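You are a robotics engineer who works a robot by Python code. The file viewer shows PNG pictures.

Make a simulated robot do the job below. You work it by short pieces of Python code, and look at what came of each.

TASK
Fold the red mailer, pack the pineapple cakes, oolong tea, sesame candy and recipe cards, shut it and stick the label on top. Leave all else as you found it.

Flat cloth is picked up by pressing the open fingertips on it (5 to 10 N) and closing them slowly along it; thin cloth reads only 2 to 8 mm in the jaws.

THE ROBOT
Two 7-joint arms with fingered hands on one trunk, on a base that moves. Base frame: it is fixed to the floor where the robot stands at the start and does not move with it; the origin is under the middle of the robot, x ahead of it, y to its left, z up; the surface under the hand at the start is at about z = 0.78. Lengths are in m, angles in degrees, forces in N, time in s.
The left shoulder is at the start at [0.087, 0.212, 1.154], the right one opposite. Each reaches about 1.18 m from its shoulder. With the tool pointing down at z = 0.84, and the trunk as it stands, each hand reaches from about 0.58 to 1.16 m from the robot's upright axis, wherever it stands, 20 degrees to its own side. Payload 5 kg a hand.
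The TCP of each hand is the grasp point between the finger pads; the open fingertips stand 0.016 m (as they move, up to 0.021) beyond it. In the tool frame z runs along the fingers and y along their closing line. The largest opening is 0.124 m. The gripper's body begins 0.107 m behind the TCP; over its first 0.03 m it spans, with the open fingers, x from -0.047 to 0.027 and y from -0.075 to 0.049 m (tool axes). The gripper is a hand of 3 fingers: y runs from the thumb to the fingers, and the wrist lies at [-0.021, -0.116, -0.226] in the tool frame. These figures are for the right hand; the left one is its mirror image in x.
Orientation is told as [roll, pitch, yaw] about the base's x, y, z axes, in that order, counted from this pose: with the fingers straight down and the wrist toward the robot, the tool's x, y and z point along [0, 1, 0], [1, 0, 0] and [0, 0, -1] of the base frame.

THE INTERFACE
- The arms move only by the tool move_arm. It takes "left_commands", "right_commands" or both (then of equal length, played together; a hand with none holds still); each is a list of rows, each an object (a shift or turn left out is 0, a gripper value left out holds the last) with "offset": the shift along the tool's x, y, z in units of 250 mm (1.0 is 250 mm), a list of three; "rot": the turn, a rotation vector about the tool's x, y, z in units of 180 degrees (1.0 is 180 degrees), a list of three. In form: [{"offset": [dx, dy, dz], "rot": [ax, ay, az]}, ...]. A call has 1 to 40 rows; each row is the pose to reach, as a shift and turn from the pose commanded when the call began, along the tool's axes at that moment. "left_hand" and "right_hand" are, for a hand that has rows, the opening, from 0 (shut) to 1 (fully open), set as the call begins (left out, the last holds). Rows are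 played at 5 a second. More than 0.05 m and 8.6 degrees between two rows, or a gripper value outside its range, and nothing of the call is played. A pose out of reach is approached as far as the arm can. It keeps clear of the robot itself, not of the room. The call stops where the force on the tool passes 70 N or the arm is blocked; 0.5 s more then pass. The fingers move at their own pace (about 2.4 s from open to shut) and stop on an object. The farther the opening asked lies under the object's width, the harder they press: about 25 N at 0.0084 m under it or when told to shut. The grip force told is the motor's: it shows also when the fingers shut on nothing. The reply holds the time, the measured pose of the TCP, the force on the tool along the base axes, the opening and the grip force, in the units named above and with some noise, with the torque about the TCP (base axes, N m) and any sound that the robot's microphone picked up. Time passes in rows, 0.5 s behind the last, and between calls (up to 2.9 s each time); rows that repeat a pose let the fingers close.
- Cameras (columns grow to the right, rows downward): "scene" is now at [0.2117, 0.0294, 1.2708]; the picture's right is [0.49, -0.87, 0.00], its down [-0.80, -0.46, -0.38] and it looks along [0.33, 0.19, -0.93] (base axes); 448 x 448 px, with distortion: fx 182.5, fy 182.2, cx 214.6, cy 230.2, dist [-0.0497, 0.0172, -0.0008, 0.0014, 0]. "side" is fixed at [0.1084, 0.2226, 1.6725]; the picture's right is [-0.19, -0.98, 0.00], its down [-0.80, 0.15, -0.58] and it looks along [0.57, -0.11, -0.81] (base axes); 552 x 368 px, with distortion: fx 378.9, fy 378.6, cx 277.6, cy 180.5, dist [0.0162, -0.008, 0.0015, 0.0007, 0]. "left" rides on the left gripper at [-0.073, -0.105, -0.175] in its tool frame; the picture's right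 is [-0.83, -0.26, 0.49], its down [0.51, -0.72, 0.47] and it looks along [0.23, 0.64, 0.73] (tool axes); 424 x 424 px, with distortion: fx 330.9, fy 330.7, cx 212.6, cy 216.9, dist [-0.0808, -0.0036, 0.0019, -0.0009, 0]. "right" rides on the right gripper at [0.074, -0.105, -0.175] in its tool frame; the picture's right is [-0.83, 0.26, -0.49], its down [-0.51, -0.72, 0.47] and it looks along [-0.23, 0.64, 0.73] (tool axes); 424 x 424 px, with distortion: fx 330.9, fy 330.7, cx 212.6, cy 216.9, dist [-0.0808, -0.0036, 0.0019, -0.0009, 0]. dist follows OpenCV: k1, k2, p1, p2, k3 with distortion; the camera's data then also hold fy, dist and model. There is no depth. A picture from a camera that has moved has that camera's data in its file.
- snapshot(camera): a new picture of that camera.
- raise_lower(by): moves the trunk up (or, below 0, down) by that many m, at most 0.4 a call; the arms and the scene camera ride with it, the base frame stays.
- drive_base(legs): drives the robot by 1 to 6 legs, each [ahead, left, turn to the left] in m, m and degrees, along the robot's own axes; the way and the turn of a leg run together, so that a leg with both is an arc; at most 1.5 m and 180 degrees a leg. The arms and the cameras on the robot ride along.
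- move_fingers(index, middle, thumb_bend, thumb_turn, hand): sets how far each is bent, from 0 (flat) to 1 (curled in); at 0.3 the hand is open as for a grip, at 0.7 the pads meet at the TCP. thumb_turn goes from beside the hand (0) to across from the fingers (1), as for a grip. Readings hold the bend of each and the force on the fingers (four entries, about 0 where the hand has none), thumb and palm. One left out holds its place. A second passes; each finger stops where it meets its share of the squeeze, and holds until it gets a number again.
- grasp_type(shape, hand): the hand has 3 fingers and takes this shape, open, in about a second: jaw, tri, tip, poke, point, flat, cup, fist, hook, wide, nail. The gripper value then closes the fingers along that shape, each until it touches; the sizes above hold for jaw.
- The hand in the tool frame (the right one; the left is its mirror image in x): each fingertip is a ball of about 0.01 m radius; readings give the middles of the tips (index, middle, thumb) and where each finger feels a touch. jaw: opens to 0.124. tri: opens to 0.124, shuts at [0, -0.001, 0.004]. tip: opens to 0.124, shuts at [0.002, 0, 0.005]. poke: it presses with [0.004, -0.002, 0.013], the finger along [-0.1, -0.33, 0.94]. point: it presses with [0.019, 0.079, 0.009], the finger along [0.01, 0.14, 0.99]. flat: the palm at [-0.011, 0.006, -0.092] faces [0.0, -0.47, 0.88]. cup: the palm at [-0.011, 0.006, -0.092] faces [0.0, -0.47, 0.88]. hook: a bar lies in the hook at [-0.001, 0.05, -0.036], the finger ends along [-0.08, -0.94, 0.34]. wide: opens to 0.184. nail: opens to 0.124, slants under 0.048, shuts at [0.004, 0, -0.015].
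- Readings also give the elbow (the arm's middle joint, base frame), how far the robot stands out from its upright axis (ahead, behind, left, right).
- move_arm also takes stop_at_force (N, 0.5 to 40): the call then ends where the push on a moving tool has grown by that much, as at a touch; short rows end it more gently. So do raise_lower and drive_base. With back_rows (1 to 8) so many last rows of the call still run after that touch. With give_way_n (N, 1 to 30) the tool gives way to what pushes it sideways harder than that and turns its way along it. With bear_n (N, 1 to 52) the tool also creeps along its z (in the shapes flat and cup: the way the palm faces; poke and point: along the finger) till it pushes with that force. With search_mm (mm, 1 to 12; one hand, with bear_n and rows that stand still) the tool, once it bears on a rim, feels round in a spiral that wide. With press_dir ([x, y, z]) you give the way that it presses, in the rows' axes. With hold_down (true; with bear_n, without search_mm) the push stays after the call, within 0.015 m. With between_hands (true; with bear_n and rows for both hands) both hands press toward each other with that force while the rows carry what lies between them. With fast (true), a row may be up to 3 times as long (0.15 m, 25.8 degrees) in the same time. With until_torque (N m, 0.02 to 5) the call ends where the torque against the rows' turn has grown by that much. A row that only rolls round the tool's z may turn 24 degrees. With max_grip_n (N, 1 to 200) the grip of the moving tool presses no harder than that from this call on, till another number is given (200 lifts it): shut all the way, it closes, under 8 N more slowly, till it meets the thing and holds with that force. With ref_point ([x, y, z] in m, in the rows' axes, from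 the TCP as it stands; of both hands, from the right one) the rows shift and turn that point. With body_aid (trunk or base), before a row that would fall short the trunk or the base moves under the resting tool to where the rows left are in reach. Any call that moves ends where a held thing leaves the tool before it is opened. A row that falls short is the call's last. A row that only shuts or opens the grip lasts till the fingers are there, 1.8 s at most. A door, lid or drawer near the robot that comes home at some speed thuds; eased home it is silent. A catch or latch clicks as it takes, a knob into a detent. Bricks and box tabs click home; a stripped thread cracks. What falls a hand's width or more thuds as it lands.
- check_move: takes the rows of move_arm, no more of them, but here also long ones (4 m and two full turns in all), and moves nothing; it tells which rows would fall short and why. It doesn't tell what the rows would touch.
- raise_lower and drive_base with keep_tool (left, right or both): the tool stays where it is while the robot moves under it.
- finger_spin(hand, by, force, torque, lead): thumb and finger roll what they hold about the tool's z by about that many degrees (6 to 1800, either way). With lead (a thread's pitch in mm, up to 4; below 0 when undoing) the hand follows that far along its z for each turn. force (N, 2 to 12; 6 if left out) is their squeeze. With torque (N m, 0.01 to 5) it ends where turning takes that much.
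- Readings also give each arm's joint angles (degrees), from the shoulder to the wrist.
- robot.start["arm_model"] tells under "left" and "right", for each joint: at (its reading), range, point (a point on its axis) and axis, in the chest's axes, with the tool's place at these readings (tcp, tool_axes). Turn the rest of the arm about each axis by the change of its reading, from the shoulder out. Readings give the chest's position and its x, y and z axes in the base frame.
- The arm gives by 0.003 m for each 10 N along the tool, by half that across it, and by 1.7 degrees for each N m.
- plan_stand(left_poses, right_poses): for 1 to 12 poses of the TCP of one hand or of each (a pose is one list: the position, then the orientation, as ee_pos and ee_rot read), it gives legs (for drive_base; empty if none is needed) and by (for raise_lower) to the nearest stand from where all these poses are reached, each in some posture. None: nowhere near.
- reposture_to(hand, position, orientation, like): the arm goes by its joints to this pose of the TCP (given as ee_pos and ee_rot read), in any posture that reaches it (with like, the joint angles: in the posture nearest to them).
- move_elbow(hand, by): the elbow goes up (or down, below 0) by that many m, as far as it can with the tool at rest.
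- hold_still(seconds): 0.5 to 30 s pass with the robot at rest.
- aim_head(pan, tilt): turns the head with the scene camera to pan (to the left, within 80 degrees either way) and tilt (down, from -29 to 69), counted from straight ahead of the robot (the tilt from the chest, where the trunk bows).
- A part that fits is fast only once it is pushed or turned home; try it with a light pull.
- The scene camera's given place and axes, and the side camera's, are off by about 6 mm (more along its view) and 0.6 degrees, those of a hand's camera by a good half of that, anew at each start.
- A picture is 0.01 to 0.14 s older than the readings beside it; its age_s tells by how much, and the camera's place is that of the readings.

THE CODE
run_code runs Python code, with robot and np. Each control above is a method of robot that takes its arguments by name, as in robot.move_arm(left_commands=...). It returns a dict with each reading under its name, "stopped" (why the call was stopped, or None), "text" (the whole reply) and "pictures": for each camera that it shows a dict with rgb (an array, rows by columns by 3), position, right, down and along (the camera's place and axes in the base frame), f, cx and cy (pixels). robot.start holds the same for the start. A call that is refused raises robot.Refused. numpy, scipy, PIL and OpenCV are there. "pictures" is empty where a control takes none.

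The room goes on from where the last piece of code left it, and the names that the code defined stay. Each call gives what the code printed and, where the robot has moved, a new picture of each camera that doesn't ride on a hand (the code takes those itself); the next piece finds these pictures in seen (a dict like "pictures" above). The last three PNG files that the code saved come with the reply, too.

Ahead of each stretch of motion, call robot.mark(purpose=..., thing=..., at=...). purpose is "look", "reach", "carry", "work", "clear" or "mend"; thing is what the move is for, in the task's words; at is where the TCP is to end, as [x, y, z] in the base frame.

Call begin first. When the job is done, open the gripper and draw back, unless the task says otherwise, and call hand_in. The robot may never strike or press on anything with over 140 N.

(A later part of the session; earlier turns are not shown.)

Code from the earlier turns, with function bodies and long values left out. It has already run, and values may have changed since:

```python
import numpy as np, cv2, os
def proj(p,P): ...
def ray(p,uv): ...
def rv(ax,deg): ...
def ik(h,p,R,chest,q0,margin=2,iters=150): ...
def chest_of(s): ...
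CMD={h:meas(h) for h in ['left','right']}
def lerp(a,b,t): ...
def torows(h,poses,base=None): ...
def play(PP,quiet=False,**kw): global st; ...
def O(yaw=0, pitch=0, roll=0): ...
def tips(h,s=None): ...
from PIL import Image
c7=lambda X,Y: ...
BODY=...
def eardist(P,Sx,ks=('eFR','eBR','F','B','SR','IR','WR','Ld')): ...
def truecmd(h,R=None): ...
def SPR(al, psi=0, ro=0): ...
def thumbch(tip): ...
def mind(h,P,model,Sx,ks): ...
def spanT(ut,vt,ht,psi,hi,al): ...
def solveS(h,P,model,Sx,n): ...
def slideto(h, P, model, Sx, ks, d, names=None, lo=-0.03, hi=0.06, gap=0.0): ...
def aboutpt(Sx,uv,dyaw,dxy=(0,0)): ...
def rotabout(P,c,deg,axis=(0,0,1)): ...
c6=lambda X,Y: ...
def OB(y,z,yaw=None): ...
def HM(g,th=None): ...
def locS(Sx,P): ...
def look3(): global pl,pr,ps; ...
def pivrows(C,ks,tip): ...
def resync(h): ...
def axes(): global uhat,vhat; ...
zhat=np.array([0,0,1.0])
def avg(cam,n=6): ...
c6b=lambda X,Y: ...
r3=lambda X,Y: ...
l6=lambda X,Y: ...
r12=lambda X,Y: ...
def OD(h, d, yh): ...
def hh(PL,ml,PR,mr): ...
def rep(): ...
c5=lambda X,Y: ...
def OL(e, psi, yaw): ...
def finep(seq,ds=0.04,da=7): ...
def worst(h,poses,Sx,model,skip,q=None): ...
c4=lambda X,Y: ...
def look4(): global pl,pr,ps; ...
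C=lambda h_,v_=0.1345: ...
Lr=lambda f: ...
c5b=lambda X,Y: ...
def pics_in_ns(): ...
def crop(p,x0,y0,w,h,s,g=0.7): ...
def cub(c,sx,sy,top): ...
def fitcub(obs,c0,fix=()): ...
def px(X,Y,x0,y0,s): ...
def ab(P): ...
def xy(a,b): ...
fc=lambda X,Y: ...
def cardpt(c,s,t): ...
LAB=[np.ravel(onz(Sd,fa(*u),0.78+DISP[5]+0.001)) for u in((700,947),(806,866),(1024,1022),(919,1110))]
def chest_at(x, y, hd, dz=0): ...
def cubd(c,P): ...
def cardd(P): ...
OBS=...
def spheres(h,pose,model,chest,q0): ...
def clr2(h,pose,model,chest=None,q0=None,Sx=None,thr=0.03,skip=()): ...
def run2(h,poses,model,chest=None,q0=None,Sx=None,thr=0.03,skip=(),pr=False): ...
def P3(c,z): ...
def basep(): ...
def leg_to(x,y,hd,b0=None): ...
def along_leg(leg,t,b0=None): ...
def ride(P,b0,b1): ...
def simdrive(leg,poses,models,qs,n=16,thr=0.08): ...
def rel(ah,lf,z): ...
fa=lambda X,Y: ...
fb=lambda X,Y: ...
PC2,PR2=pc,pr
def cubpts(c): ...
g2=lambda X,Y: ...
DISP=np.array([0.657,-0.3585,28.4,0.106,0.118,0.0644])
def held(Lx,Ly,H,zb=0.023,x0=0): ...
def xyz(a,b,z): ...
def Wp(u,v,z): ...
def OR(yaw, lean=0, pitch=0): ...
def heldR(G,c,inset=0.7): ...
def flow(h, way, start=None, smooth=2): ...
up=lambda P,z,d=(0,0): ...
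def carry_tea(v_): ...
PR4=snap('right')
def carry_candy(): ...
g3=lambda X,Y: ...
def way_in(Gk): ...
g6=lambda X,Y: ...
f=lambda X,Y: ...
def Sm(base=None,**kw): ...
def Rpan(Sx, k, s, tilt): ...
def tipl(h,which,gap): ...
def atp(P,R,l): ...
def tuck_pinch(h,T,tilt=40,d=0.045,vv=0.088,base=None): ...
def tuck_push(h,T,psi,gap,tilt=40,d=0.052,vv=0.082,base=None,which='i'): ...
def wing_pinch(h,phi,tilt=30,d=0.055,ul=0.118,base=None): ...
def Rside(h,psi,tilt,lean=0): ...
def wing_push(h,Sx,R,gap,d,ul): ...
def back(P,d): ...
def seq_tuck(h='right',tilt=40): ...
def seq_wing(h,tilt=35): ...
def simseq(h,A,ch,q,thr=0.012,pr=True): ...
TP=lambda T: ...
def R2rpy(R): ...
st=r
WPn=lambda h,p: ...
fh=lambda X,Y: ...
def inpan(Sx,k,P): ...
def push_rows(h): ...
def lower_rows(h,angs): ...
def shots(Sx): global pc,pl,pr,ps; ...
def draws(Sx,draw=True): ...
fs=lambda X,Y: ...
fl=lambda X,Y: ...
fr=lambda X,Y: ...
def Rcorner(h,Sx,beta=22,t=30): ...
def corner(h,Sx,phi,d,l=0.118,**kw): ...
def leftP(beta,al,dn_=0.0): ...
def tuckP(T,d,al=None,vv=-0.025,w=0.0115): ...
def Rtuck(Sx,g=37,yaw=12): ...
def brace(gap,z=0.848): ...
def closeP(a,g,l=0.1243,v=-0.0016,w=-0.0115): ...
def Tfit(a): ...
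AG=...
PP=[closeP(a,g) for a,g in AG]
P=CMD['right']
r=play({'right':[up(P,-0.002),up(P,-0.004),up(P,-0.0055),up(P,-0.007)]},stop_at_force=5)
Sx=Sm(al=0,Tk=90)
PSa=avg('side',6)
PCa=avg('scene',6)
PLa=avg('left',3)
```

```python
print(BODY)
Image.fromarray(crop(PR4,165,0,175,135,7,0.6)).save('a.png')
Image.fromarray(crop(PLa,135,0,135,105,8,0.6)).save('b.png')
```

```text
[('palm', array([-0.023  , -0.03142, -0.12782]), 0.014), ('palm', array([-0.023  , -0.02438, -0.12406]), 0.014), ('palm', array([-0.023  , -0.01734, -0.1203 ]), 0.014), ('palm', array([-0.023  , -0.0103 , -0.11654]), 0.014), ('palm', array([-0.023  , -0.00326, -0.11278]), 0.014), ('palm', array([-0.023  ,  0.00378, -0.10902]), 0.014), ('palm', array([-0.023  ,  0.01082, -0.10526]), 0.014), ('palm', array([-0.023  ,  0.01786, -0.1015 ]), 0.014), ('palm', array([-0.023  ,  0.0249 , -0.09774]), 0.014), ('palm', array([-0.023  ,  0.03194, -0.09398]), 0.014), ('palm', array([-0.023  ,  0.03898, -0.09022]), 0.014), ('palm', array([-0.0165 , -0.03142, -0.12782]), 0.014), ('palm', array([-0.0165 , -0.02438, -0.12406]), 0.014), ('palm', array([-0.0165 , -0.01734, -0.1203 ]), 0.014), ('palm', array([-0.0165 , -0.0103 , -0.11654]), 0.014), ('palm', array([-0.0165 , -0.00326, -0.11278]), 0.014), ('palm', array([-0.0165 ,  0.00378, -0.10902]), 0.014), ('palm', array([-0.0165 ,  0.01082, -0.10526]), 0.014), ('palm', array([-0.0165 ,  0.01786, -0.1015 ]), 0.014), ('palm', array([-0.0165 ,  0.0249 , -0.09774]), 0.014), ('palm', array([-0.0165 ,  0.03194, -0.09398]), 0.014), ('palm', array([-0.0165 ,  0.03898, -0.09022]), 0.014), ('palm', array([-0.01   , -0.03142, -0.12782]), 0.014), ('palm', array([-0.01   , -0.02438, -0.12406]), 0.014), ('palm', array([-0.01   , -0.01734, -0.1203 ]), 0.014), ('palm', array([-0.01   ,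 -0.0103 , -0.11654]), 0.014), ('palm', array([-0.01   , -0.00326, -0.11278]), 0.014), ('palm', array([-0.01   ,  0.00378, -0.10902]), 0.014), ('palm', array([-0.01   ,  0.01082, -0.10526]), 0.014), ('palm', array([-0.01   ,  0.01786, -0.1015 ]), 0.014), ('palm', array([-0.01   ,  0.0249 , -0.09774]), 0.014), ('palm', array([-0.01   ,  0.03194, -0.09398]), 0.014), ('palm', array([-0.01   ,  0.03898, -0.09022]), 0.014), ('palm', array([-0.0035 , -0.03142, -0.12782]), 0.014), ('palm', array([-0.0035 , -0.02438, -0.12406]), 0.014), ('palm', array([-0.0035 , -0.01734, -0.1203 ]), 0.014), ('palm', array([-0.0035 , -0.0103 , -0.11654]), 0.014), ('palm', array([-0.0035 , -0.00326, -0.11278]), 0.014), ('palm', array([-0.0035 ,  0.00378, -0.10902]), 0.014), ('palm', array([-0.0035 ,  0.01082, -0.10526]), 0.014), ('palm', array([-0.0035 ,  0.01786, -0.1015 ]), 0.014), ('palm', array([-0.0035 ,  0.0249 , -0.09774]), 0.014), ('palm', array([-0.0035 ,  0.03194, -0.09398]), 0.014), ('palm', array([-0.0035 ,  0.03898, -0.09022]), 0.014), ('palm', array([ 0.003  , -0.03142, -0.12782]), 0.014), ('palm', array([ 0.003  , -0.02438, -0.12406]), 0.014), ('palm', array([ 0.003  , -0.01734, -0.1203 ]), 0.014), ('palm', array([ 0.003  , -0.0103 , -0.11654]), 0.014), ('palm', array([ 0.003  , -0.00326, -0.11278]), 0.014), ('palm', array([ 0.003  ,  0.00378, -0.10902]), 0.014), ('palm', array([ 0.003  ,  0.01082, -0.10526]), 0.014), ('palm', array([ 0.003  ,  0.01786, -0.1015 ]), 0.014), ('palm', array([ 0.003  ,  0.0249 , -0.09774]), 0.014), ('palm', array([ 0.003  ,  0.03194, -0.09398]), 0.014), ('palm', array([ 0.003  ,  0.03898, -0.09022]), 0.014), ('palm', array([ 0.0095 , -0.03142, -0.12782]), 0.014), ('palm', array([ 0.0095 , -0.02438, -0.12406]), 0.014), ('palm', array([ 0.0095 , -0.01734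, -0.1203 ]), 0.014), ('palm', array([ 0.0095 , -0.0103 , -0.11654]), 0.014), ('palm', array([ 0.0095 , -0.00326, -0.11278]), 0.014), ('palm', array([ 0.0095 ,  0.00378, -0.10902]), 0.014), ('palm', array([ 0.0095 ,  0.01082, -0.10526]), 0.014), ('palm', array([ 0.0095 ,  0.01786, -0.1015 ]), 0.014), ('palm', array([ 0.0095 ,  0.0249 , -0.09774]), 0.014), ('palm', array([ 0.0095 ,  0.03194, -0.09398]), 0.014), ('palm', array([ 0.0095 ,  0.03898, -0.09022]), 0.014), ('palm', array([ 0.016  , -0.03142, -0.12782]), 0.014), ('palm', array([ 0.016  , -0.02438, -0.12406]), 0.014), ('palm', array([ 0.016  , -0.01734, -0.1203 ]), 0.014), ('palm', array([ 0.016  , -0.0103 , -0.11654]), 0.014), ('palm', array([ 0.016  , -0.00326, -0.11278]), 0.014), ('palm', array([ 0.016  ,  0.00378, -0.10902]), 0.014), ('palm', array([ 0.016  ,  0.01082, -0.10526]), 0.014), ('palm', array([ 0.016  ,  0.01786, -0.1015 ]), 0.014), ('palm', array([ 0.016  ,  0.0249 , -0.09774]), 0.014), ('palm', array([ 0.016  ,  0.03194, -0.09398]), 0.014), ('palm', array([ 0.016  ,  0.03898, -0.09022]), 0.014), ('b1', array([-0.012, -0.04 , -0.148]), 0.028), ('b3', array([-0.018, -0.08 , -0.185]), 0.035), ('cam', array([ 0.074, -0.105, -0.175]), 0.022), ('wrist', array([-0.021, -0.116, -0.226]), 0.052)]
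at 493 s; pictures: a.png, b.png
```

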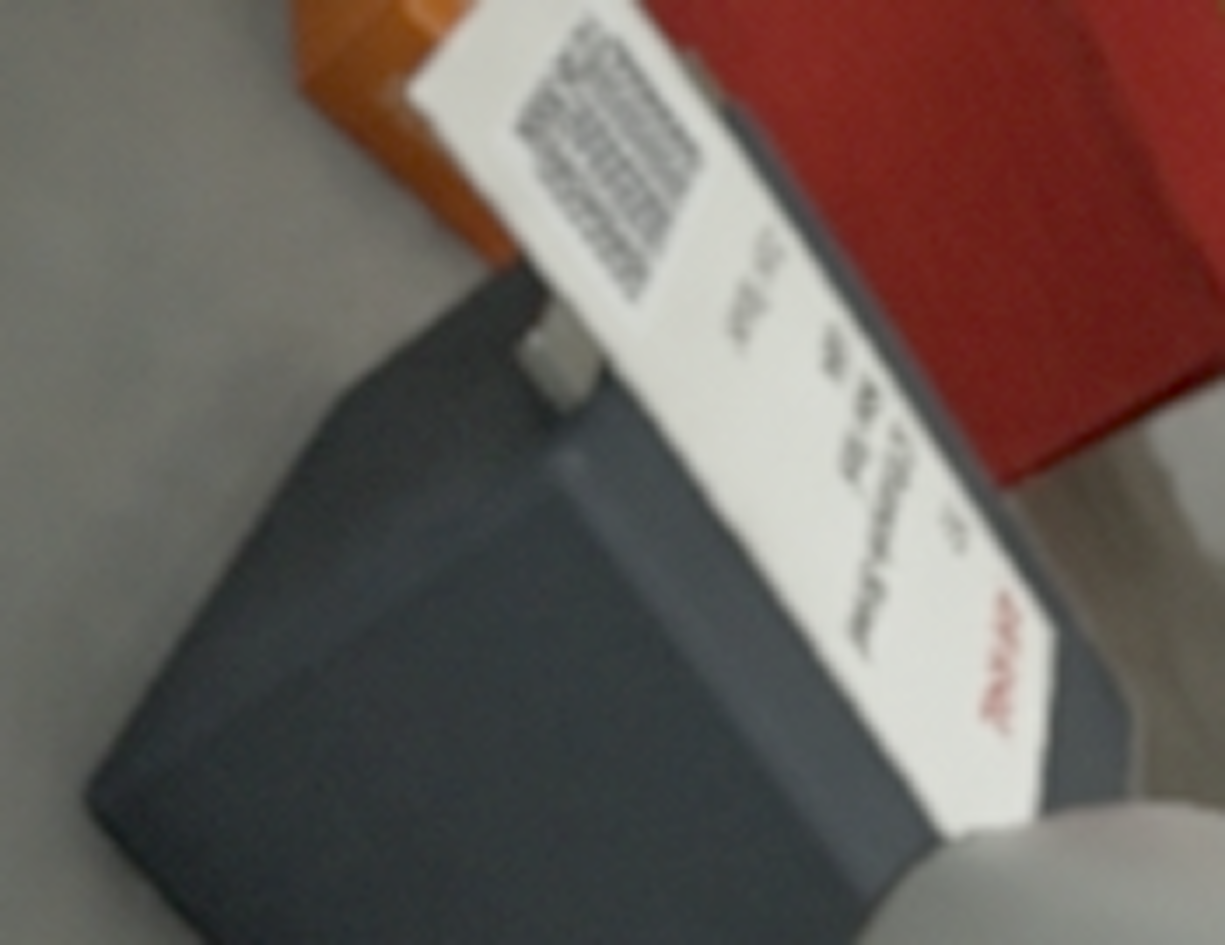

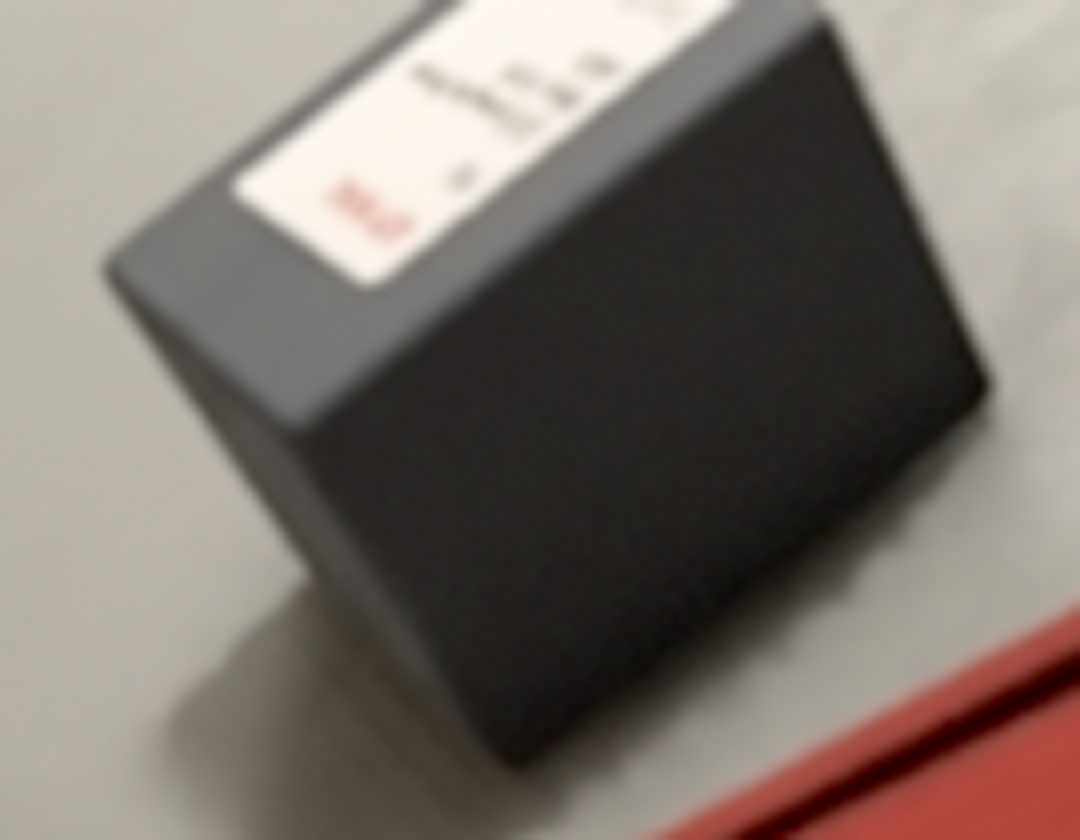

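```python
from scipy.optimize import least_squares
def labpts(x):
    cx,cy,yw,L,W,z,dl,dL,dW,dz,bl=x
    e=np.array([np.cos(np.radians(yw)),np.sin(np.radians(yw)),0]); n=np.array([-e[1],e[0],0]); c=np.array([cx,cy,0]); Z=np.array([0,0,1.0])
    D={'FL':c+e*L/2+n*W/2+Z*z,'FR':c+e*L/2-n*W/2+Z*z,'NR':c-e*L/2-n*W/2+Z*z,'NL':c-e*L/2+n*W/2+Z*z}
    for k,(sx,sy) in {'FL':(1,1),'FR':(1,-1),'NR':(-1,-1),'NL':(-1,1)}.items():
        b=c+e*(dl+sx*dL/2)+n*sy*dW/2; D['t'+k]=b+Z*dz; D['b'+k]=b+Z*0.780
    return D
A_=lambda X,Y:px(X,Y,400,130,11); B_=lambda X,Y:px(X,Y,260,228,20); C_=lambda X,Y:px(X,Y,165,0,7); D_=lambda X,Y:px(X,Y,135,0,8)
OBSL=[(PSa,{'FL':A_(352,362),'FR':A_(545,213),'NR':A_(943,498),'NL':A_(752,663),'tFL':A_(213,348),'tFR':A_(503,120),'tNL':A_(566,620),'tNR':A_(866,380),'bFL':A_(130,510),'bNL':A_(468,780)},1),
(PCa,{'FL':B_(333,305),'FR':B_(588,232),'NR':B_(892,555),'NL':B_(628,662),'tFL':B_(208,282),'tFR':B_(580,155),'bNL':B_(395,758),'bFL':B_(157,455)},1),
(PR4,{'NR':C_(407,92),'FL':C_(1058,632),'tNR':C_(555,460),'bNR':C_(80,800),'tFL':C_(1132,712)},0.7),
(PLa,{'FL':D_(368,293),'FR':D_(230,185),'tFL':D_(298,435),'tFR':D_(100,268),'bFL':D_(512,775),'bNL':D_(995,385),'tNL':D_(830,15)},0.7)]
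def res(x):
    D=labpts(x[:11]); out=[]
    for i,(p,o,w) in enumerate(OBSL):
        sh=x[11+3*i:14+3*i]
        for k,uv in o.items(): out+=list((proj(p,D[k]+sh)[0]-np.array(uv))*w/0.4)
        out+=list(sh/[0.012,0.008,0.003,0.003][i])
    return np.array(out)
x0=np.r_[0.633,-0.376,28,0.118,0.079,0.845,0.03,0.106,0.118,0.844,0,np.zeros(12)]
s=least_squares(res,x0,x_scale=np.r_[[.001]*2,1,[.001]*20]); XL=s.x
print(XL[:11].round(4)); print(XL[11:].reshape(4,3).round(4)); print(np.abs(s.fun).max(), s.fun.round(1))
LD=labpts(XL[:11]); print({k:v.round(4).tolist() for k,v in LD.items()})
# peel bar
for uv in [C_(515,348),C_(562,410),C_(540,335),C_(590,392)]:
    d=ray(PR4,uv)[0]; o=PR4['position']-XL[17:20]; e=np.array([np.cos(np.radians(XL[2])),np.sin(np.radians(XL[2])),0]); n=np.array([-e[1],e[0],0]); c=np.array([XL[0],XL[1],0])
    for w_ in (-0.05,):
        t=(w_-(o-c)@n)/(d@n); X=o+d*t; print('bar',round((X-c)@e+XL[3]/2,4),X[2].round(4))
print('overhang',XL[6]-XL[7]/2+XL[3]/2, ab((LD['NL']+LD['NR'])/2))
```

```text
[  0.6219  -0.3732  27.4829   0.1153   0.079    0.8527   0.0295   0.1075
   0.1184   0.8502 -12.777 ]
[[ 0.0042 -0.0004 -0.0004]
 [ 0.0028  0.0009  0.0025]
 [-0.0015  0.0005  0.0036]
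 [ 0.0009 -0.0006  0.0006]]
1.850913935741804 [-1.   0.4 -0.  -0.2  0.1 -0.8 -1.1 -0.1 -0.5 -0.4  0.6  0.9  1.4  0.2
  0.1 -0.7  0.2  0.6  0.2  0.2  0.4 -0.  -0.  -0.1  1.4 -0.2  0.2  0.6
 -0.4 -0.  -1.4 -0.2 -0.6  0.2  0.3  0.1  0.3 -0.4  0.5  0.4  0.1  0.3
  0.8 -1.4 -1.3  0.4  0.8  0.3 -0.2  0.5 -1.1  0.8 -0.5  0.2  1.2  0.5
 -0.4 -0.3  1.3 -1.4  0.3 -0.  -0.3 -0.5 -1.9  0.8  0.9  1.   0.2  0.3
 -0.2  0.2]
{'FL': [0.6548, -0.3115, 0.8527], 'FR': [0.6913, -0.3816, 0.8527], 'NR': [0.589, -0.4348, 0.8527], 'NL': [0.5526, -0.3647, 0.8527], 'tFL': [0.6685, -0.2822, 0.8502], 'bFL': [0.6685, -0.2822, 0.78], 'tFR': [0.7231, -0.3873, 0.8502], 'bFR': [0.7231, -0.3873, 0.78], 'tNR': [0.6277, -0.4369, 0.8502], 'bNR': [0.6277, -0.4369, 0.78], 'tNL': [0.5731, -0.3319, 0.8502], 'bNL': [0.5731, -0.3319, 0.78]}
bar 0.024 0.8497
bar 0.0316 0.8498
bar 0.0244 0.8525
bar 0.0317 0.8532
overhang 0.033394005728369376 [ 0.06381579 -0.77982253]
at 493 s; pictures: none, as the robot has not moved
```

```python
LY=XL[2]; eL=np.array([np.cos(np.radians(LY)),np.sin(np.radians(LY)),0]); nL=np.array([-eL[1],eL[0],0]); LN=(LD['NL']+LD['NR'])/2; LN[2]=0.852
OBS['disp']=[*( (LD['tFL']+LD['tNR'])[:2]/2),LY,XL[7],XL[8],0.0705]
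OBS['label']=[XL[0],XL[1],LY,XL[3],XL[4],0.001,0.8515]
bc=LN+eL*0.0285; OBS['bar']=[bc[0],bc[1],LY,0.009,0.102,0.004,0.847]
for k in ('tea','candy','cake','cards'): OBS.pop(k,None)
setS_=None
S=Sm(al=-2,Tk=88)
print(robot.start['arm_model']['right'])
```

```text
{'at': [83.21, 27.72, -37.63, 125.45, 33.6, -115.17, 51.67], 'range': [[-66.0, 170.0], [-23.0, 147.0], [-147.0, 147.0], [2.0, 144.0], [-164.0, 164.0], [-115.0, 115.0], [-172.0, 172.0]], 'point': [[0.02, -0.128, 0.0], [0.02, -0.2117, 0.0], [0.1462, -0.2785, -0.015], [0.454, -0.4149, -0.023], [0.4587, -0.3169, 0.0848], [0.3975, -0.1037, 0.2872], [0.4491, -0.1037, 0.2681]], 'axis': [[0.0, -1.0, 0.0], [-0.1182, 0.0, -0.993], [0.879, -0.4652, -0.1046], [-0.2937, -0.7011, 0.6498], [-0.2038, 0.7101, 0.674], [0.2722, -0.6202, 0.7357], [0.9378, -0.0001, -0.3472]], 'slides': [False, False, False, False, False, False, False], 'tcp': [0.6168, -0.0823, 0.16], 'tool_axes': [[0.0002, 1.0, 0.0], [0.8416, -0.0001, 0.54], [0.54, -0.0001, -0.8416]]}
at 493 s; pictures: none, as the robot has not moved
```

```python
axes()
resync('right')
GL=0.03
def pickP(tau,ins=0.012,dz=0.0,yaw=None):
    R=O(LY if yaw is None else yaw,90-tau); return atp(LN+eL*ins+zhat*dz,R,np.array([0,0,0.004]))
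def layP(tau,dz=0.0,du=0.0,ins=0.012,vv=-0.017):
    R=O(S['yaw'],90-tau); return atp(Wp(0.0587+du,vv,0.8665+dz),R,np.array([0,0,0.004+0.1153-ins]))
ch=chest_of(st); q0=np.array(st['right_joint angles'])
for tau in (0,8,16,24):
    P0=CMD['right']; Pk=pickP(tau); Pre=(Pk[0]-eL*0.05+zhat*0.004,Pk[1])
    mid=(np.array([0.43,-0.16,0.95]),lerp(P0,Pre,0.25)[1]); mid2=(np.array([0.45,-0.36,0.90]),lerp(P0,Pre,0.8)[1])
    A=flow('right',[(up(P0,0.04),0.012),(mid,0.03),(mid2,0.03),(Pre,0.02),(Pk,0.01)])
    print('tau',tau,len(A))
    Q=simseq('right',[(P,S,GL) for P in A],ch,q0,0.02)
    Pu=(Pk[0]+zhat*0.07-eL*0.01,O(LY,68)); Pa=layP(22,0.04)
    Bq=flow('right',[(Pu,0.012),(Pa,0.03),(layP(20),0.01)],start=Pk)
    Q2=simseq('right',[(P,S,0.0) for P in Bq],ch,Q[-1],0.02)
    print(Q[::4].round().astype(int)); print(Q2[::4].round().astype(int))
```

```text
tau 0 27
right q0 [ 31  20 -36 118   8 -79  28] qe [19 24 -2 64 -1 63 32] maxstep [ 6  3  5  6  3 13  1] j6 [-79, -81, -67, -41, -3, 30, 47, 61, 63] j7max 33.0 {'F': ('th0_0', 0.003, 0), 'Ld': ('mid0_0', 0.01, 0), 'Tk': ('th0_0', 0.012, 0), 'label': ('th0_0', 0.014, 25), 'disp': ('th0_0', 0.012, 26), 'bar': ('th0_0', 0.014, 26)}
right q0 [17 26 -2 70 -1 57 33] qe [  0 -16  -7 105 -24  16   7] maxstep [2 5 1 5 2 6 3] j6 [57, 38, 23, 13, 7, 4, 7, 12] j7max 39.0 {'disp': ('th0_0', 0.015, 0), 'label': ('th0_1', -0.011, 0), 'bar': ('th0_0', 0.005, 0)}
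[[ 31  20 -36 118   8 -79  28]
 [ 30  23 -33 124   9 -78  28]
 [ 14  36 -22 131   7 -52  30]
 [ -5  35  -5 120  -1  -3  33]
 [ -3  29   3  98   0  37  32]
 [  9  27   1  77   0  57  32]
 [ 17  25  -1  67   0  63  32]]
[[ 17  26  -2  70  -1  57  33]
 [ 10  35  -3  89  -2  32  39]
 [  7  29  -3 102  -4  16  34]
 [  5  13  -5 110 -11   7  24]
 [  2  -5  -8 112 -20   5  13]
 [  0 -16  -8 109 -24  10   7]]
tau 8 27
right q0 [ 31  20 -36 118   8 -79  28] qe [16 29 -5 72  1 52 32] maxstep [ 6  3  4  5  2 12  1] j6 [-79, -81, -69, -44, -9, 22, 38, 51, 52] j7max 32.0 {'F': ('th0_0', 0.003, 0), 'Ld': ('mid0_0', 0.01, 0), 'Tk': ('th0_0', 0.012, 0), 'label': ('th0_2', 0.013, 26), 'disp': ('th0_0', 0.016, 26), 'bar': ('th0_0', 0.016, 26)}
right q0 [15 30 -5 76  1 48 33] qe [  0 -16  -7 105 -20  15   4] maxstep [1 5 1 4 2 4 3] j6 [48, 35, 23, 13, 7, 4, 7, 12] j7max 37.0 {'disp': ('th0_0', 0.016, 0), 'label': ('th0_1', -0.01, 0), 'bar': ('th0_0', 0.007, 0)}
[[ 31  20 -36 118   8 -79  28]
 [ 30  23 -33 124   9 -78  28]
 [ 16  36 -22 131   9 -55  29]
 [ -4  38  -6 122   3  -9  32]
 [ -5  34   1 102   2  28  31]
 [  6  31  -1  83   2  47  32]
 [ 14  29  -4  74   2  52  32]]
[[ 15  30  -5  76   1  48  33]
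 [ 10  37  -4  90   2  30  37]
 [  7  30  -3 102  -1  16  31]
 [  5  13  -5 110  -7   7  20]
 [  2  -5  -8 112 -16   4  10]
 [  0 -15  -9 109 -21  10   4]]
tau 16 27
right q0 [ 31  20 -36 118   8 -79  28] qe [14 34 -8 78  4 41 32] maxstep [ 6  3  4  5  1 11  1] j6 [-79, -81, -70, -48, -15, 14, 29, 40, 42] j7max 32.0 {'F': ('th0_0', 0.003, 0), 'Ld': ('mid0_0', 0.01, 0), 'Tk': ('th0_0', 0.012, 0), 'label': ('th0_2', 0.012, 26), 'bar': ('mid0_0', 0.015, 26), 'disp': ('mid0_0', 0.018, 26)}
right q0 [13 35 -8 81  4 39 32] qe [  0 -15  -8 105 -16  15   0] maxstep [1 5 1 3 2 3 3] j6 [39, 31, 23, 13, 7, 4, 6, 12] j7max 34.0 {'disp': ('th0_0', 0.017, 0), 'label': ('th0_0', -0.009, 0), 'bar': ('th0_0', 0.008, 0)}
[[ 31  20 -36 118   8 -79  28]
 [ 30  23 -33 124   9 -79  28]
 [ 17  36 -23 131  11 -57  28]
 [ -3  41  -7 124   7 -15  30]
 [ -6  38   0 106   6  20  30]
 [  4  36  -4  88   6  37  31]
 [ 11  35  -7  80   5  42  32]]
[[ 13  35  -8  81   4  39  32]
 [ 10  39  -6  91   5  29  34]
 [  7  31  -4 102   3  16  27]
 [  5  14  -5 110  -3   7  17]
 [  2  -5  -8 112 -12   4   6]
 [  0 -15  -9 109 -17  10   0]]
tau 24 27
right q0 [ 31  20 -36 118   8 -79  28] qe [ 13  40 -12  84   8  31  31] maxstep [ 5  3  4  4  1 10  0] j6 [-79, -81, -72, -52, -21, 6, 20, 31, 31] j7max 31.0 {'F': ('th0_0', 0.003, 0), 'Ld': ('mid0_0', 0.01, 0), 'Tk': ('th0_0', 0.012, 0), 'label': ('th0_2', 0.01, 26), 'bar': ('idx0_0', 0.013, 26), 'disp': ('idx0_0', 0.016, 26)}
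right q0 [ 12  40 -11  86   9  30  31] qe [  0 -14  -9 105 -12  15  -4] maxstep [1 5 1 3 2 3 3] j6 [30, 28, 23, 13, 7, 4, 6, 11] j7max 32.0 {'disp': ('mid0_0', 0.018, 0), 'label': ('th0_0', -0.008, 0), 'bar': ('th0_0', 0.009, 0)}
[[ 31  20 -36 118   8 -79  28]
 [ 31  23 -33 123  10 -79  28]
 [ 18  36 -23 131  13 -60  28]
 [ -1  44  -8 125  11 -21  29]
 [ -6  43  -2 109  11  12  29]
 [  3  42  -6  93  10  28  30]
 [ 10  40 -10  86   9  31  31]]
[[ 12  40 -11  86   9  30  31]
 [ 10  42  -8  92  10  27  32]
 [  7  32  -5 102   8  16  23]
 [  5  14  -6 110   1   7  12]
 [  2  -5  -9 112  -8   4   1]
 [  0 -14 -10 109 -12  10  -4]]
at 493 s; pictures: scene, side
```

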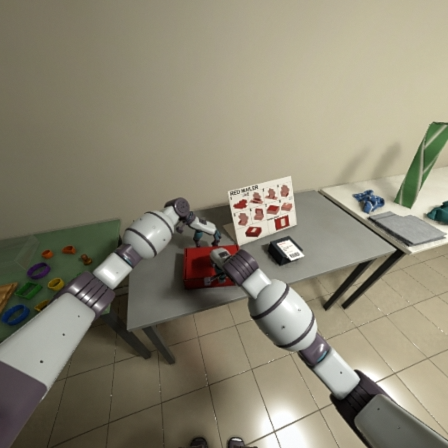

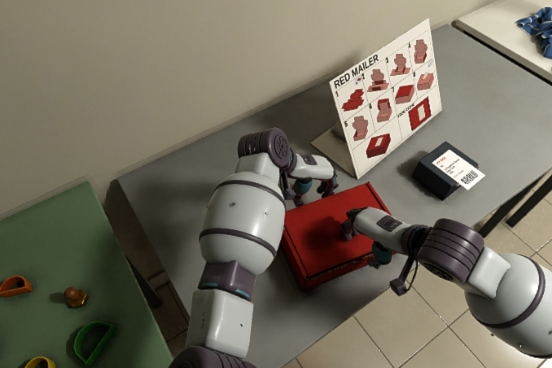

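```python
tau=6
P0=CMD['right']; Pk=pickP(tau); Pre=(Pk[0]-eL*0.05+zhat*0.004,Pk[1])
mid=(np.array([0.43,-0.16,0.95]),lerp(P0,Pre,0.25)[1]); mid2=(np.array([0.45,-0.36,0.90]),lerp(P0,Pre,0.8)[1])
Pu=(Pk[0]+zhat*0.07-eL*0.01,O(LY,68)); Pa=layP(22,0.04)
K=[up(P0,0.04),mid,mid2,Pre,Pk,Pu,Pa,layP(20),back(layP(20),0.06)]
print(robot.check_move(right_commands=torows('right',K))['text'])
q,e,pts=ik('right',*layP(20),ch,Q2[-1]); print(pts.round(3))
```

```text
right hand would fall short: row 7 (row 7: the arm would meet the robot's body; short by 0.083 m and 4.0 degrees; another posture of the arm reaches the last pose; with body_aid the robot looks for a place from which the rows are in reach)
right fingertips at the last pose, as now bent (base frame): [[0.434, -0.028, 0.957], [0.439, -0.052, 0.958], [0.408, -0.042, 0.887]]
[[-0.121 -0.216  1.346]
 [-0.111 -0.3    1.346]
 [-0.149 -0.269  1.211]
 [-0.203 -0.19   0.888]
 [-0.065 -0.153  0.86 ]
 [ 0.23  -0.095  0.871]
 [ 0.282 -0.086  0.888]]
at 493 s; pictures: scene, side
```

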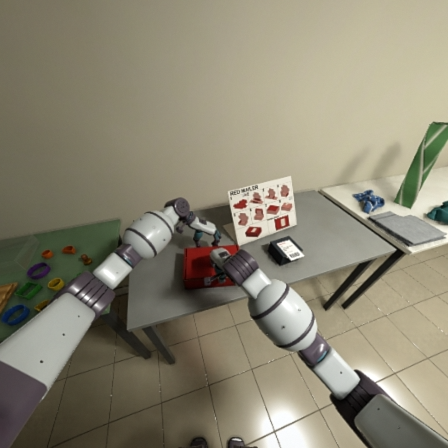

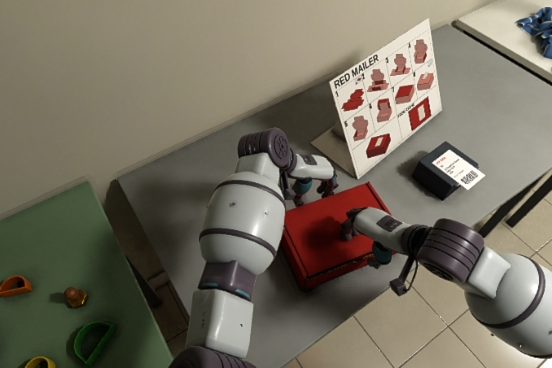

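```python
def Ry_(psi): return rv([0,1,0],psi)
def pickP(tau,psi,ins=0.012,dz=0.0,lat=0.0):
    R=O(LY,90-tau)@Ry_(psi); return atp(LN+eL*ins+nL*lat+zhat*dz,R,np.array([0,0,0.004]))
def layP(tau,psi,dz=0.0,du=0.0,ins=0.012,vv=-0.017,lat=0.0):
    Rl=O(S['yaw'],90-tau); g=Wp(0.0587+du,vv+lat,0.8665+dz)-Rl[:,2]*(0.1153-ins); return atp(g,Rl@Ry_(psi),np.array([0,0,0.004]))
for psi in (12,20,28):
    tau=5
    P0=CMD['right']; Pk=pickP(tau,psi); Pre=(Pk[0]-Pk[1][:,2]*0.05,Pk[1])
    mid=(np.array([0.43,-0.16,0.95]),lerp(P0,Pre,0.25)[1]); mid2=(np.array([0.45,-0.38,0.90]),lerp(P0,Pre,0.8)[1])
    Pu=(Pk[0]+zhat*0.07-eL*0.01,O(LY,68)@Ry_(psi)); Pa=layP(22,psi,0.04)
    K=[up(P0,0.04),mid,mid2,Pre,Pk,Pu,Pa,layP(20,psi),back(layP(20,psi),0.06)]
    print(psi,robot.check_move(right_commands=torows('right',K))['text'])
    A=flow('right',[(up(P0,0.04),0.012),(mid,0.03),(mid2,0.03),(Pre,0.02),(Pk,0.01)])
    Q=simseq('right',[(P,S,GL) for P in A],ch,q0,0.02)
    Bq=flow('right',[(Pu,0.012),(Pa,0.03),(layP(20,psi),0.01)],start=Pk)
    Q2=simseq('right',[(P,S,0.0) for P in Bq],ch,Q[-1],0.02)
    print(Q[::4].round().astype(int)); print(Q2[::4].round().astype(int)); print(ik('right',*layP(20,psi),ch,Q2[-1])[2][3].round(3))
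```

```text
12 every row is in reach
right fingertips at the last pose, as now bent (base frame): [[0.436, -0.04, 0.957], [0.446, -0.063, 0.956], [0.412, -0.054, 0.887]]
right q0 [ 31  20 -36 118   8 -79  28] qe [ 24  36 -20  61   9  66  36] maxstep [ 5  4  4  6  1 12  1] j6 [-79, -81, -67, -41, -6, 27, 47, 61, 67, 66] j7max 36.0 {'F': ('th0_0', 0.003, 0), 'Ld': ('mid0_0', 0.01, 0), 'Tk': ('th0_0', 0.012, 0), 'label': ('th0_0', 0.014, 26), 'disp': ('th0_0', 0.015, 27), 'bar': ('th0_0', 0.015, 27)}
right q0 [ 22  39 -19  66  10  61  37] qe [  4   0 -14 105  -3  13   4] maxstep [2 5 1 5 2 5 3] j6 [61, 47, 34, 22, 13, 6, 5, 9] j7max 41.0 {'disp': ('th0_0', 0.016, 0), 'label': ('th0_1', -0.01, 0), 'bar': ('th0_0', 0.006, 0)}
[[ 31  20 -36 118   8 -79  28]
 [ 30  23 -33 124  10 -78  27]
 [ 15  37 -21 131  14 -51  27]
 [ -2  46  -9 121  16  -6  27]
 [ -3  47  -8 100  16  35  29]
 [ 11  43 -15  78  13  57  34]
 [ 21  38 -18  64  10  67  36]]
[[ 22  39 -19  66  10  61  37]
 [ 17  48 -18  82  12  42  41]
 [ 11  42 -14  97  13  26  33]
 [  8  27 -12 107   9  13  21]
 [  6   9 -13 111   1   5  10]
 [  4   0 -14 109  -3   8   5]]
[-0.169 -0.294  0.87 ]
20 every row is in reach
right fingertips at the last pose, as now bent (base frame): [[0.438, -0.048, 0.956], [0.451, -0.07, 0.954], [0.415, -0.061, 0.886]]
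right q0 [ 31  20 -36 118   8 -79  28] qe [ 31  39 -30  54  12  74  41] maxstep [ 5  4  3  7  2 13  2] j6 [-79, -80, -66, -39, -1, 33, 54, 69, 75, 74] j7max 41.0 {'F': ('th0_0', 0.003, 0), 'Ld': ('mid0_0', 0.01, 0), 'Tk': ('th0_0', 0.012, 0), 'label': ('mid0_0', 0.013, 27), 'bar': ('mid0_0', 0.015, 27), 'disp': ('th0_0', 0.015, 27)}
right q0 [ 29  42 -30  59  13  69  42] qe [  7   9 -19 104   8  14   5] maxstep [2 5 2 5 2 5 3] j6 [69, 55, 42, 30, 19, 10, 7, 11] j7max 45.0 {'disp': ('th0_0', 0.016, 0), 'label': ('th0_1', -0.01, 0), 'bar': ('th0_0', 0.006, 0)}
[[ 31  20 -36 118   8 -79  28]
 [ 30  23 -33 124  11 -77  27]
 [ 15  38 -21 130  18 -50  26]
 [  0  51 -12 119  26  -1  23]
 [  2  55 -18  96  23  42  29]
 [ 17  48 -25  72  17  64  37]
 [ 28  41 -29  56  13  75  41]]
[[ 29  42 -30  59  13  69  42]
 [ 24  52 -29  77  15  51  45]
 [ 17  49 -24  92  19  34  36]
 [ 12  36 -19 104  18  19  23]
 [  9  18 -18 109  12   8  11]
 [  7   9 -19 108   8   9   5]]
[-0.132 -0.367  0.872]
28 every row is in reach
right fingertips at the last pose, as now bent (base frame): [[0.442, -0.056, 0.956], [0.457, -0.075, 0.952], [0.42, -0.069, 0.885]]
right q0 [ 31  20 -36 118   8 -79  28] qe [ 38  40 -40  45  14  83  46] maxstep [ 5  5  4  7  4 14  3] j6 [-79, -80, -65, -37, 4, 41, 60, 74, 84, 83] j7max 47.0 {'F': ('th0_0', 0.003, 0), 'Ld': ('mid0_0', 0.01, 0), 'Tk': ('th0_0', 0.012, 0), 'label': ('mid0_0', 0.013, 28), 'bar': ('mid0_0', 0.015, 28), 'disp': ('th0_0', 0.014, 28)}
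right q0 [ 36  43 -40  52  14  77  47] qe [ 11  18 -26 102  18  18   7] maxstep [2 5 2 5 2 5 4] j6 [77, 64, 51, 38, 27, 17, 11, 15] j7max 51.0 {'disp': ('mid0_0', 0.015, 0), 'label': ('th0_1', -0.01, 0), 'bar': ('th0_0', 0.006, 0), 'F': ('th1_3', 0.02, 23)}
[[ 31  20 -36 118   8 -79  28]
 [ 30  24 -33 124  11 -77  27]
 [ 16  39 -20 129  22 -48  24]
 [  3  58 -18 117  35   4  19]
 [ 10  62 -30  93  27  49  31]
 [ 23  53 -36  70  20  69  41]
 [ 35  43 -39  48  15  84  47]
 [ 38  40 -40  45  14  83  46]]
[[ 36  43 -40  52  14  77  47]
 [ 32  54 -39  70  17  59  51]
 [ 25  54 -35  87  22  42  42]
 [ 18  44 -29 100  25  27  27]
 [ 13  27 -24 107  22  14  13]
 [ 11  18 -24 106  19  13   7]]
[-0.088 -0.434  0.887]
at 493 s; pictures: scene, side
```

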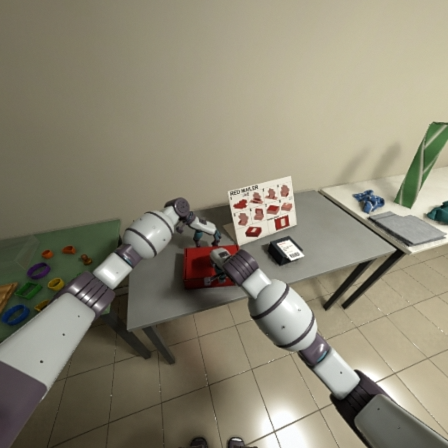

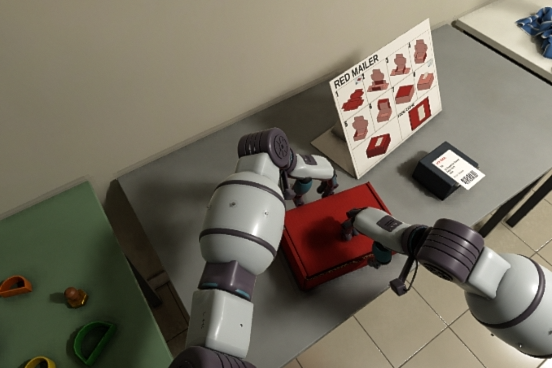

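```python
P0=CMD['right']
robot.mark(purpose='clear',thing='lid of the red mailer',at=[float(x) for x in P0[0]+[0,0,0.03]])
r=play({'right':[up(P0,0.005),up(P0,0.012),up(P0,0.021),up(P0,0.031)]})
print(st['right_finger forces'],tips('right').round(4))
shots(S); draws(S,draw=False)
```

```text
t 494.4 stopped: None
right pos [0.4439, -0.0366, 0.9059] rot [0.1, -6.6, 22.1] F [-0.4, 0.3, -0.5] T [0.07, -0.01, -0.01] gap 0.0558 gf 0.1 ff [0.0, 0.1, 0.0, 0.0, 0.0, 0.1] 
   q [32.7, 19.5, -35.3, 119.6, 9.0, -82.0, 27.5] elbow [0.0747, -0.421, 0.9211]
  >> right joints allow a turn about the tool's z of: [100.0, -240.0]
[0.0, 0.1, 0.0, 0.0, 0.0, 0.1] [[ 0.4751 -0.0142  0.9054]
 [ 0.4847 -0.0372  0.9067]
 [ 0.4098 -0.0507  0.8987]]
at 494 s; pictures: scene, side, a.png, b.png, c.png
```

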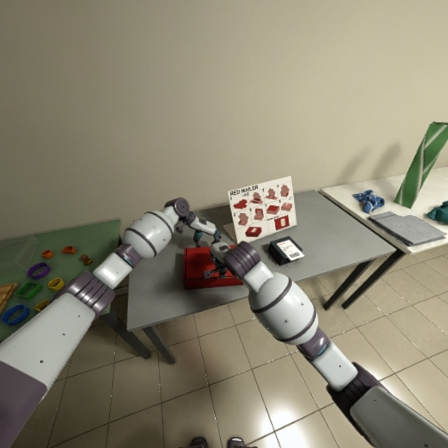

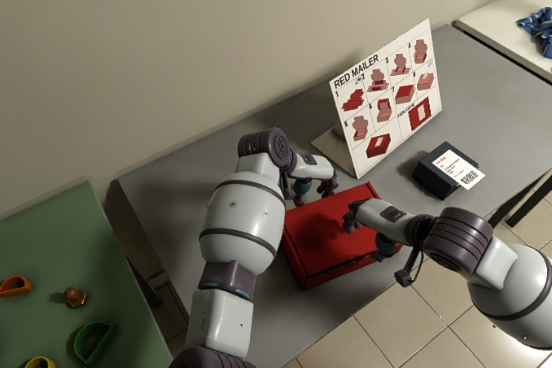

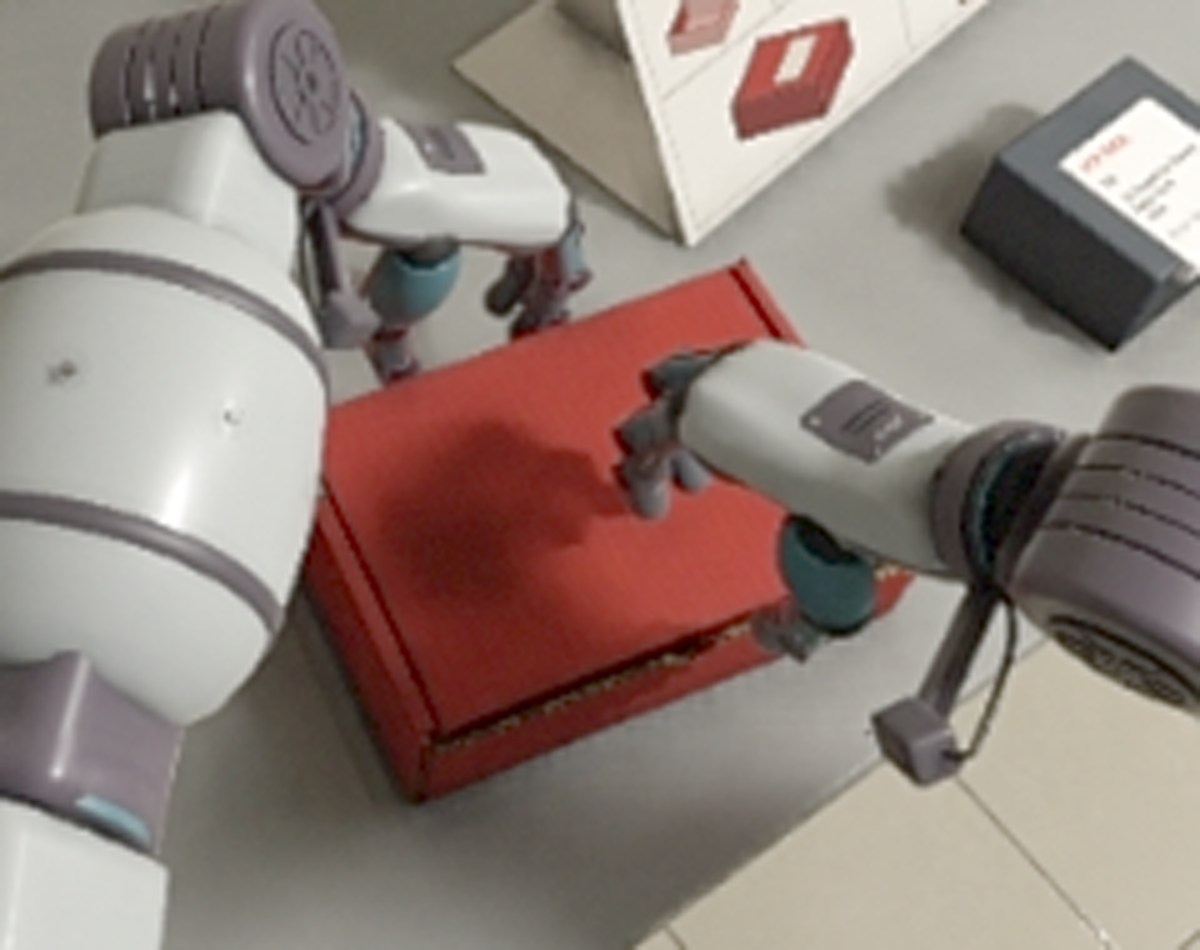

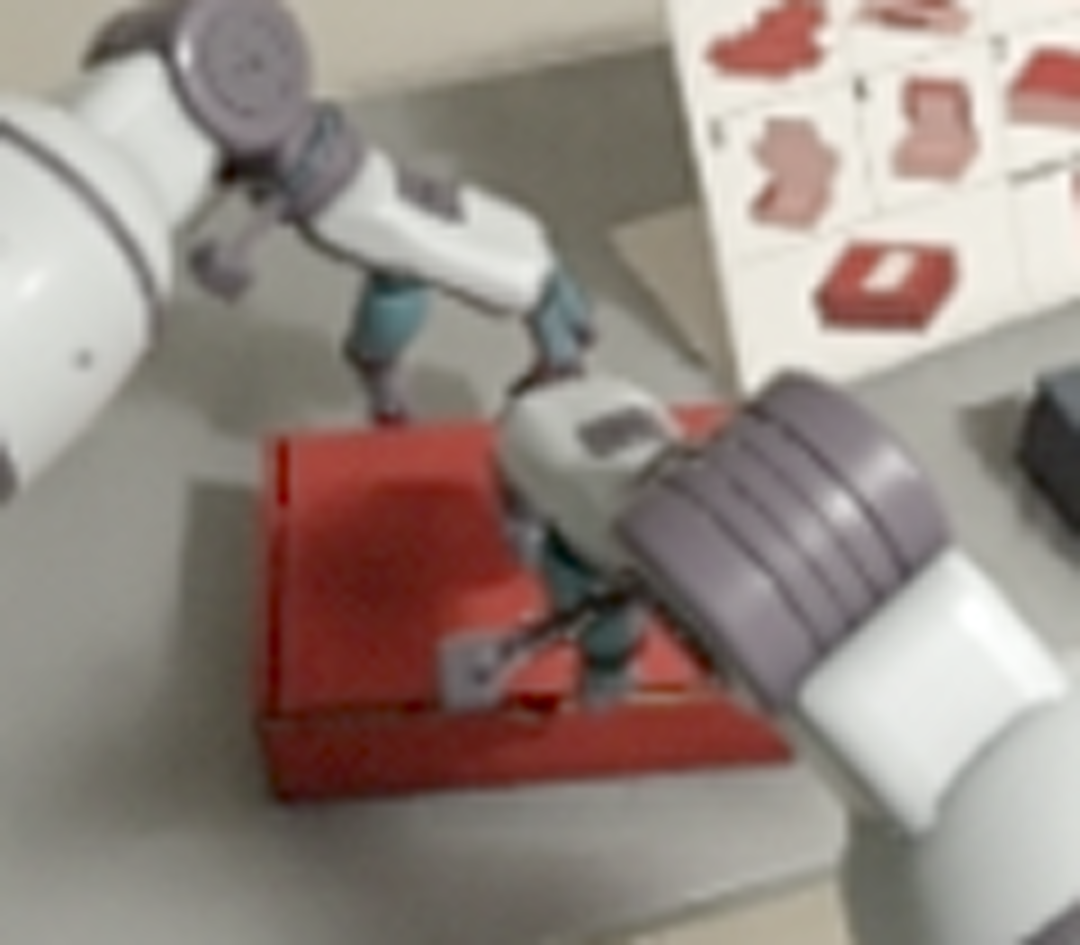

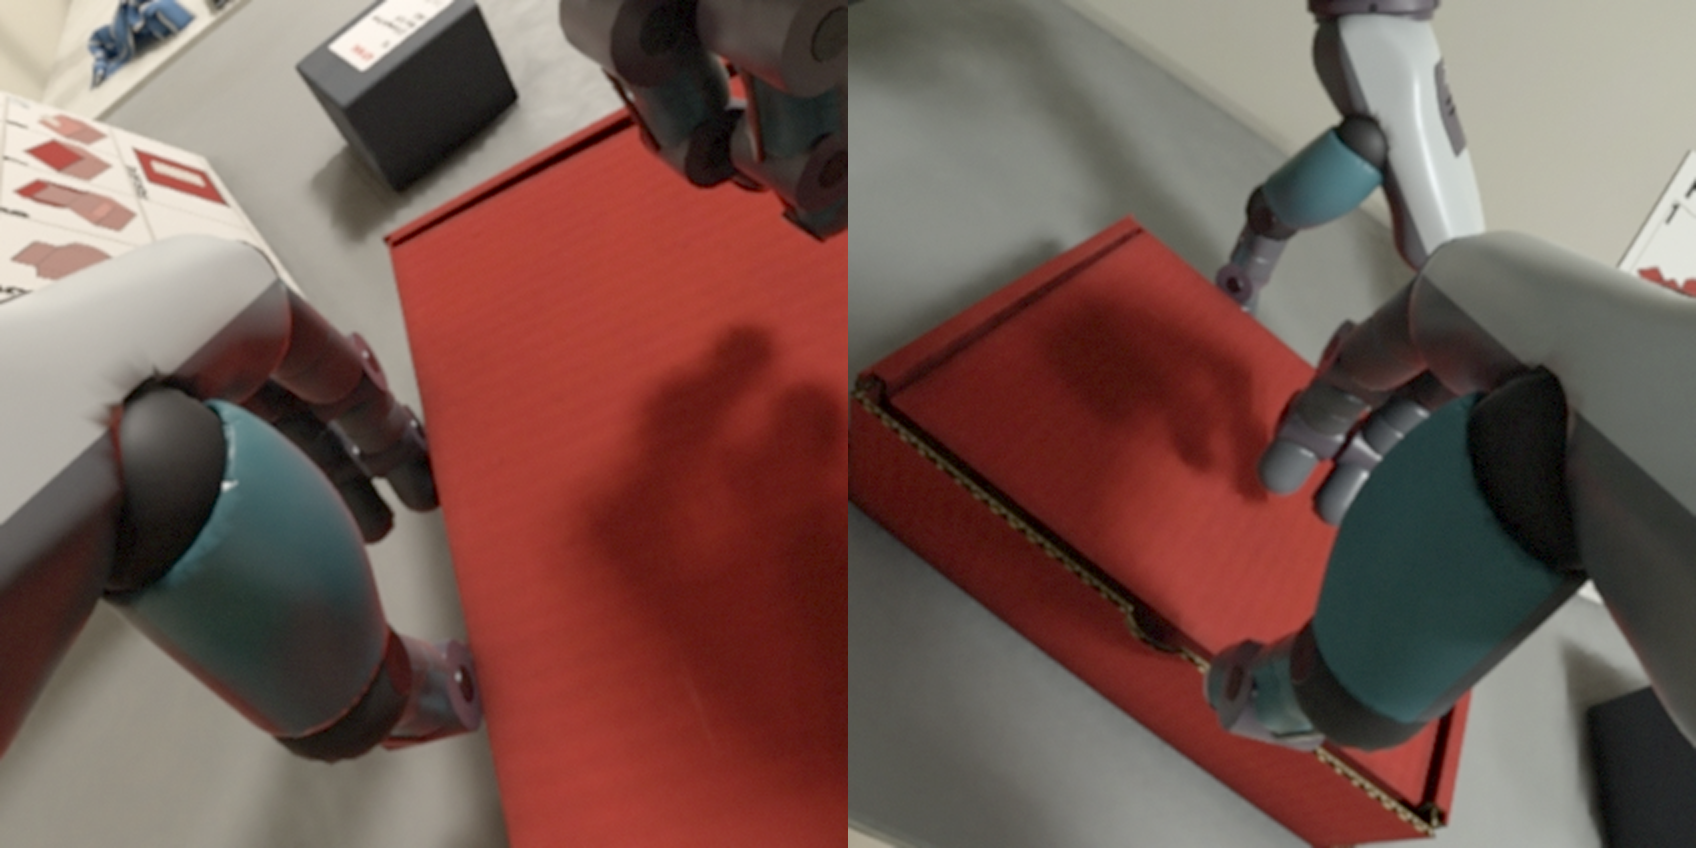

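```python
PSI=17; tau=5
P0=CMD['right']; Pk=pickP(tau,PSI); Pre=(Pk[0]-Pk[1][:,2]*0.05,Pk[1])
mid=(np.array([0.44,-0.13,0.925]),lerp(P0,Pre,0.2)[1]); mid2=(np.array([0.47,-0.37,0.885]),lerp(P0,Pre,0.8)[1])
A=flow('right',[(mid,0.025),(mid2,0.03),(Pre,0.02)])
ch=chest_of(st); q0=np.array(st['right_joint angles'])
Q=simseq('right',[(P,S,0.05) for P in A],ch,q0,0.035); print(len(A))
print(robot.check_move(right_commands=torows('right',A))['text'])
```

```text
right q0 [ 30  23 -33 122  10 -76  27] qe [ 23  42 -25  60  14  72  39] maxstep [ 5  4  3  8  1 11  2] j6 [-76, -56, -24, 10, 40, 59] j7max 39.0 {'F': ('th0_0', 0.029, 0), 'table': ('th0_0', 0.031, 17)}
18
every row is in reach
right fingertips at the last pose, as now bent (base frame): [[0.543, -0.421, 0.892], [0.56, -0.439, 0.892], [0.542, -0.432, 0.818]]
at 494 s; pictures: scene, side
```

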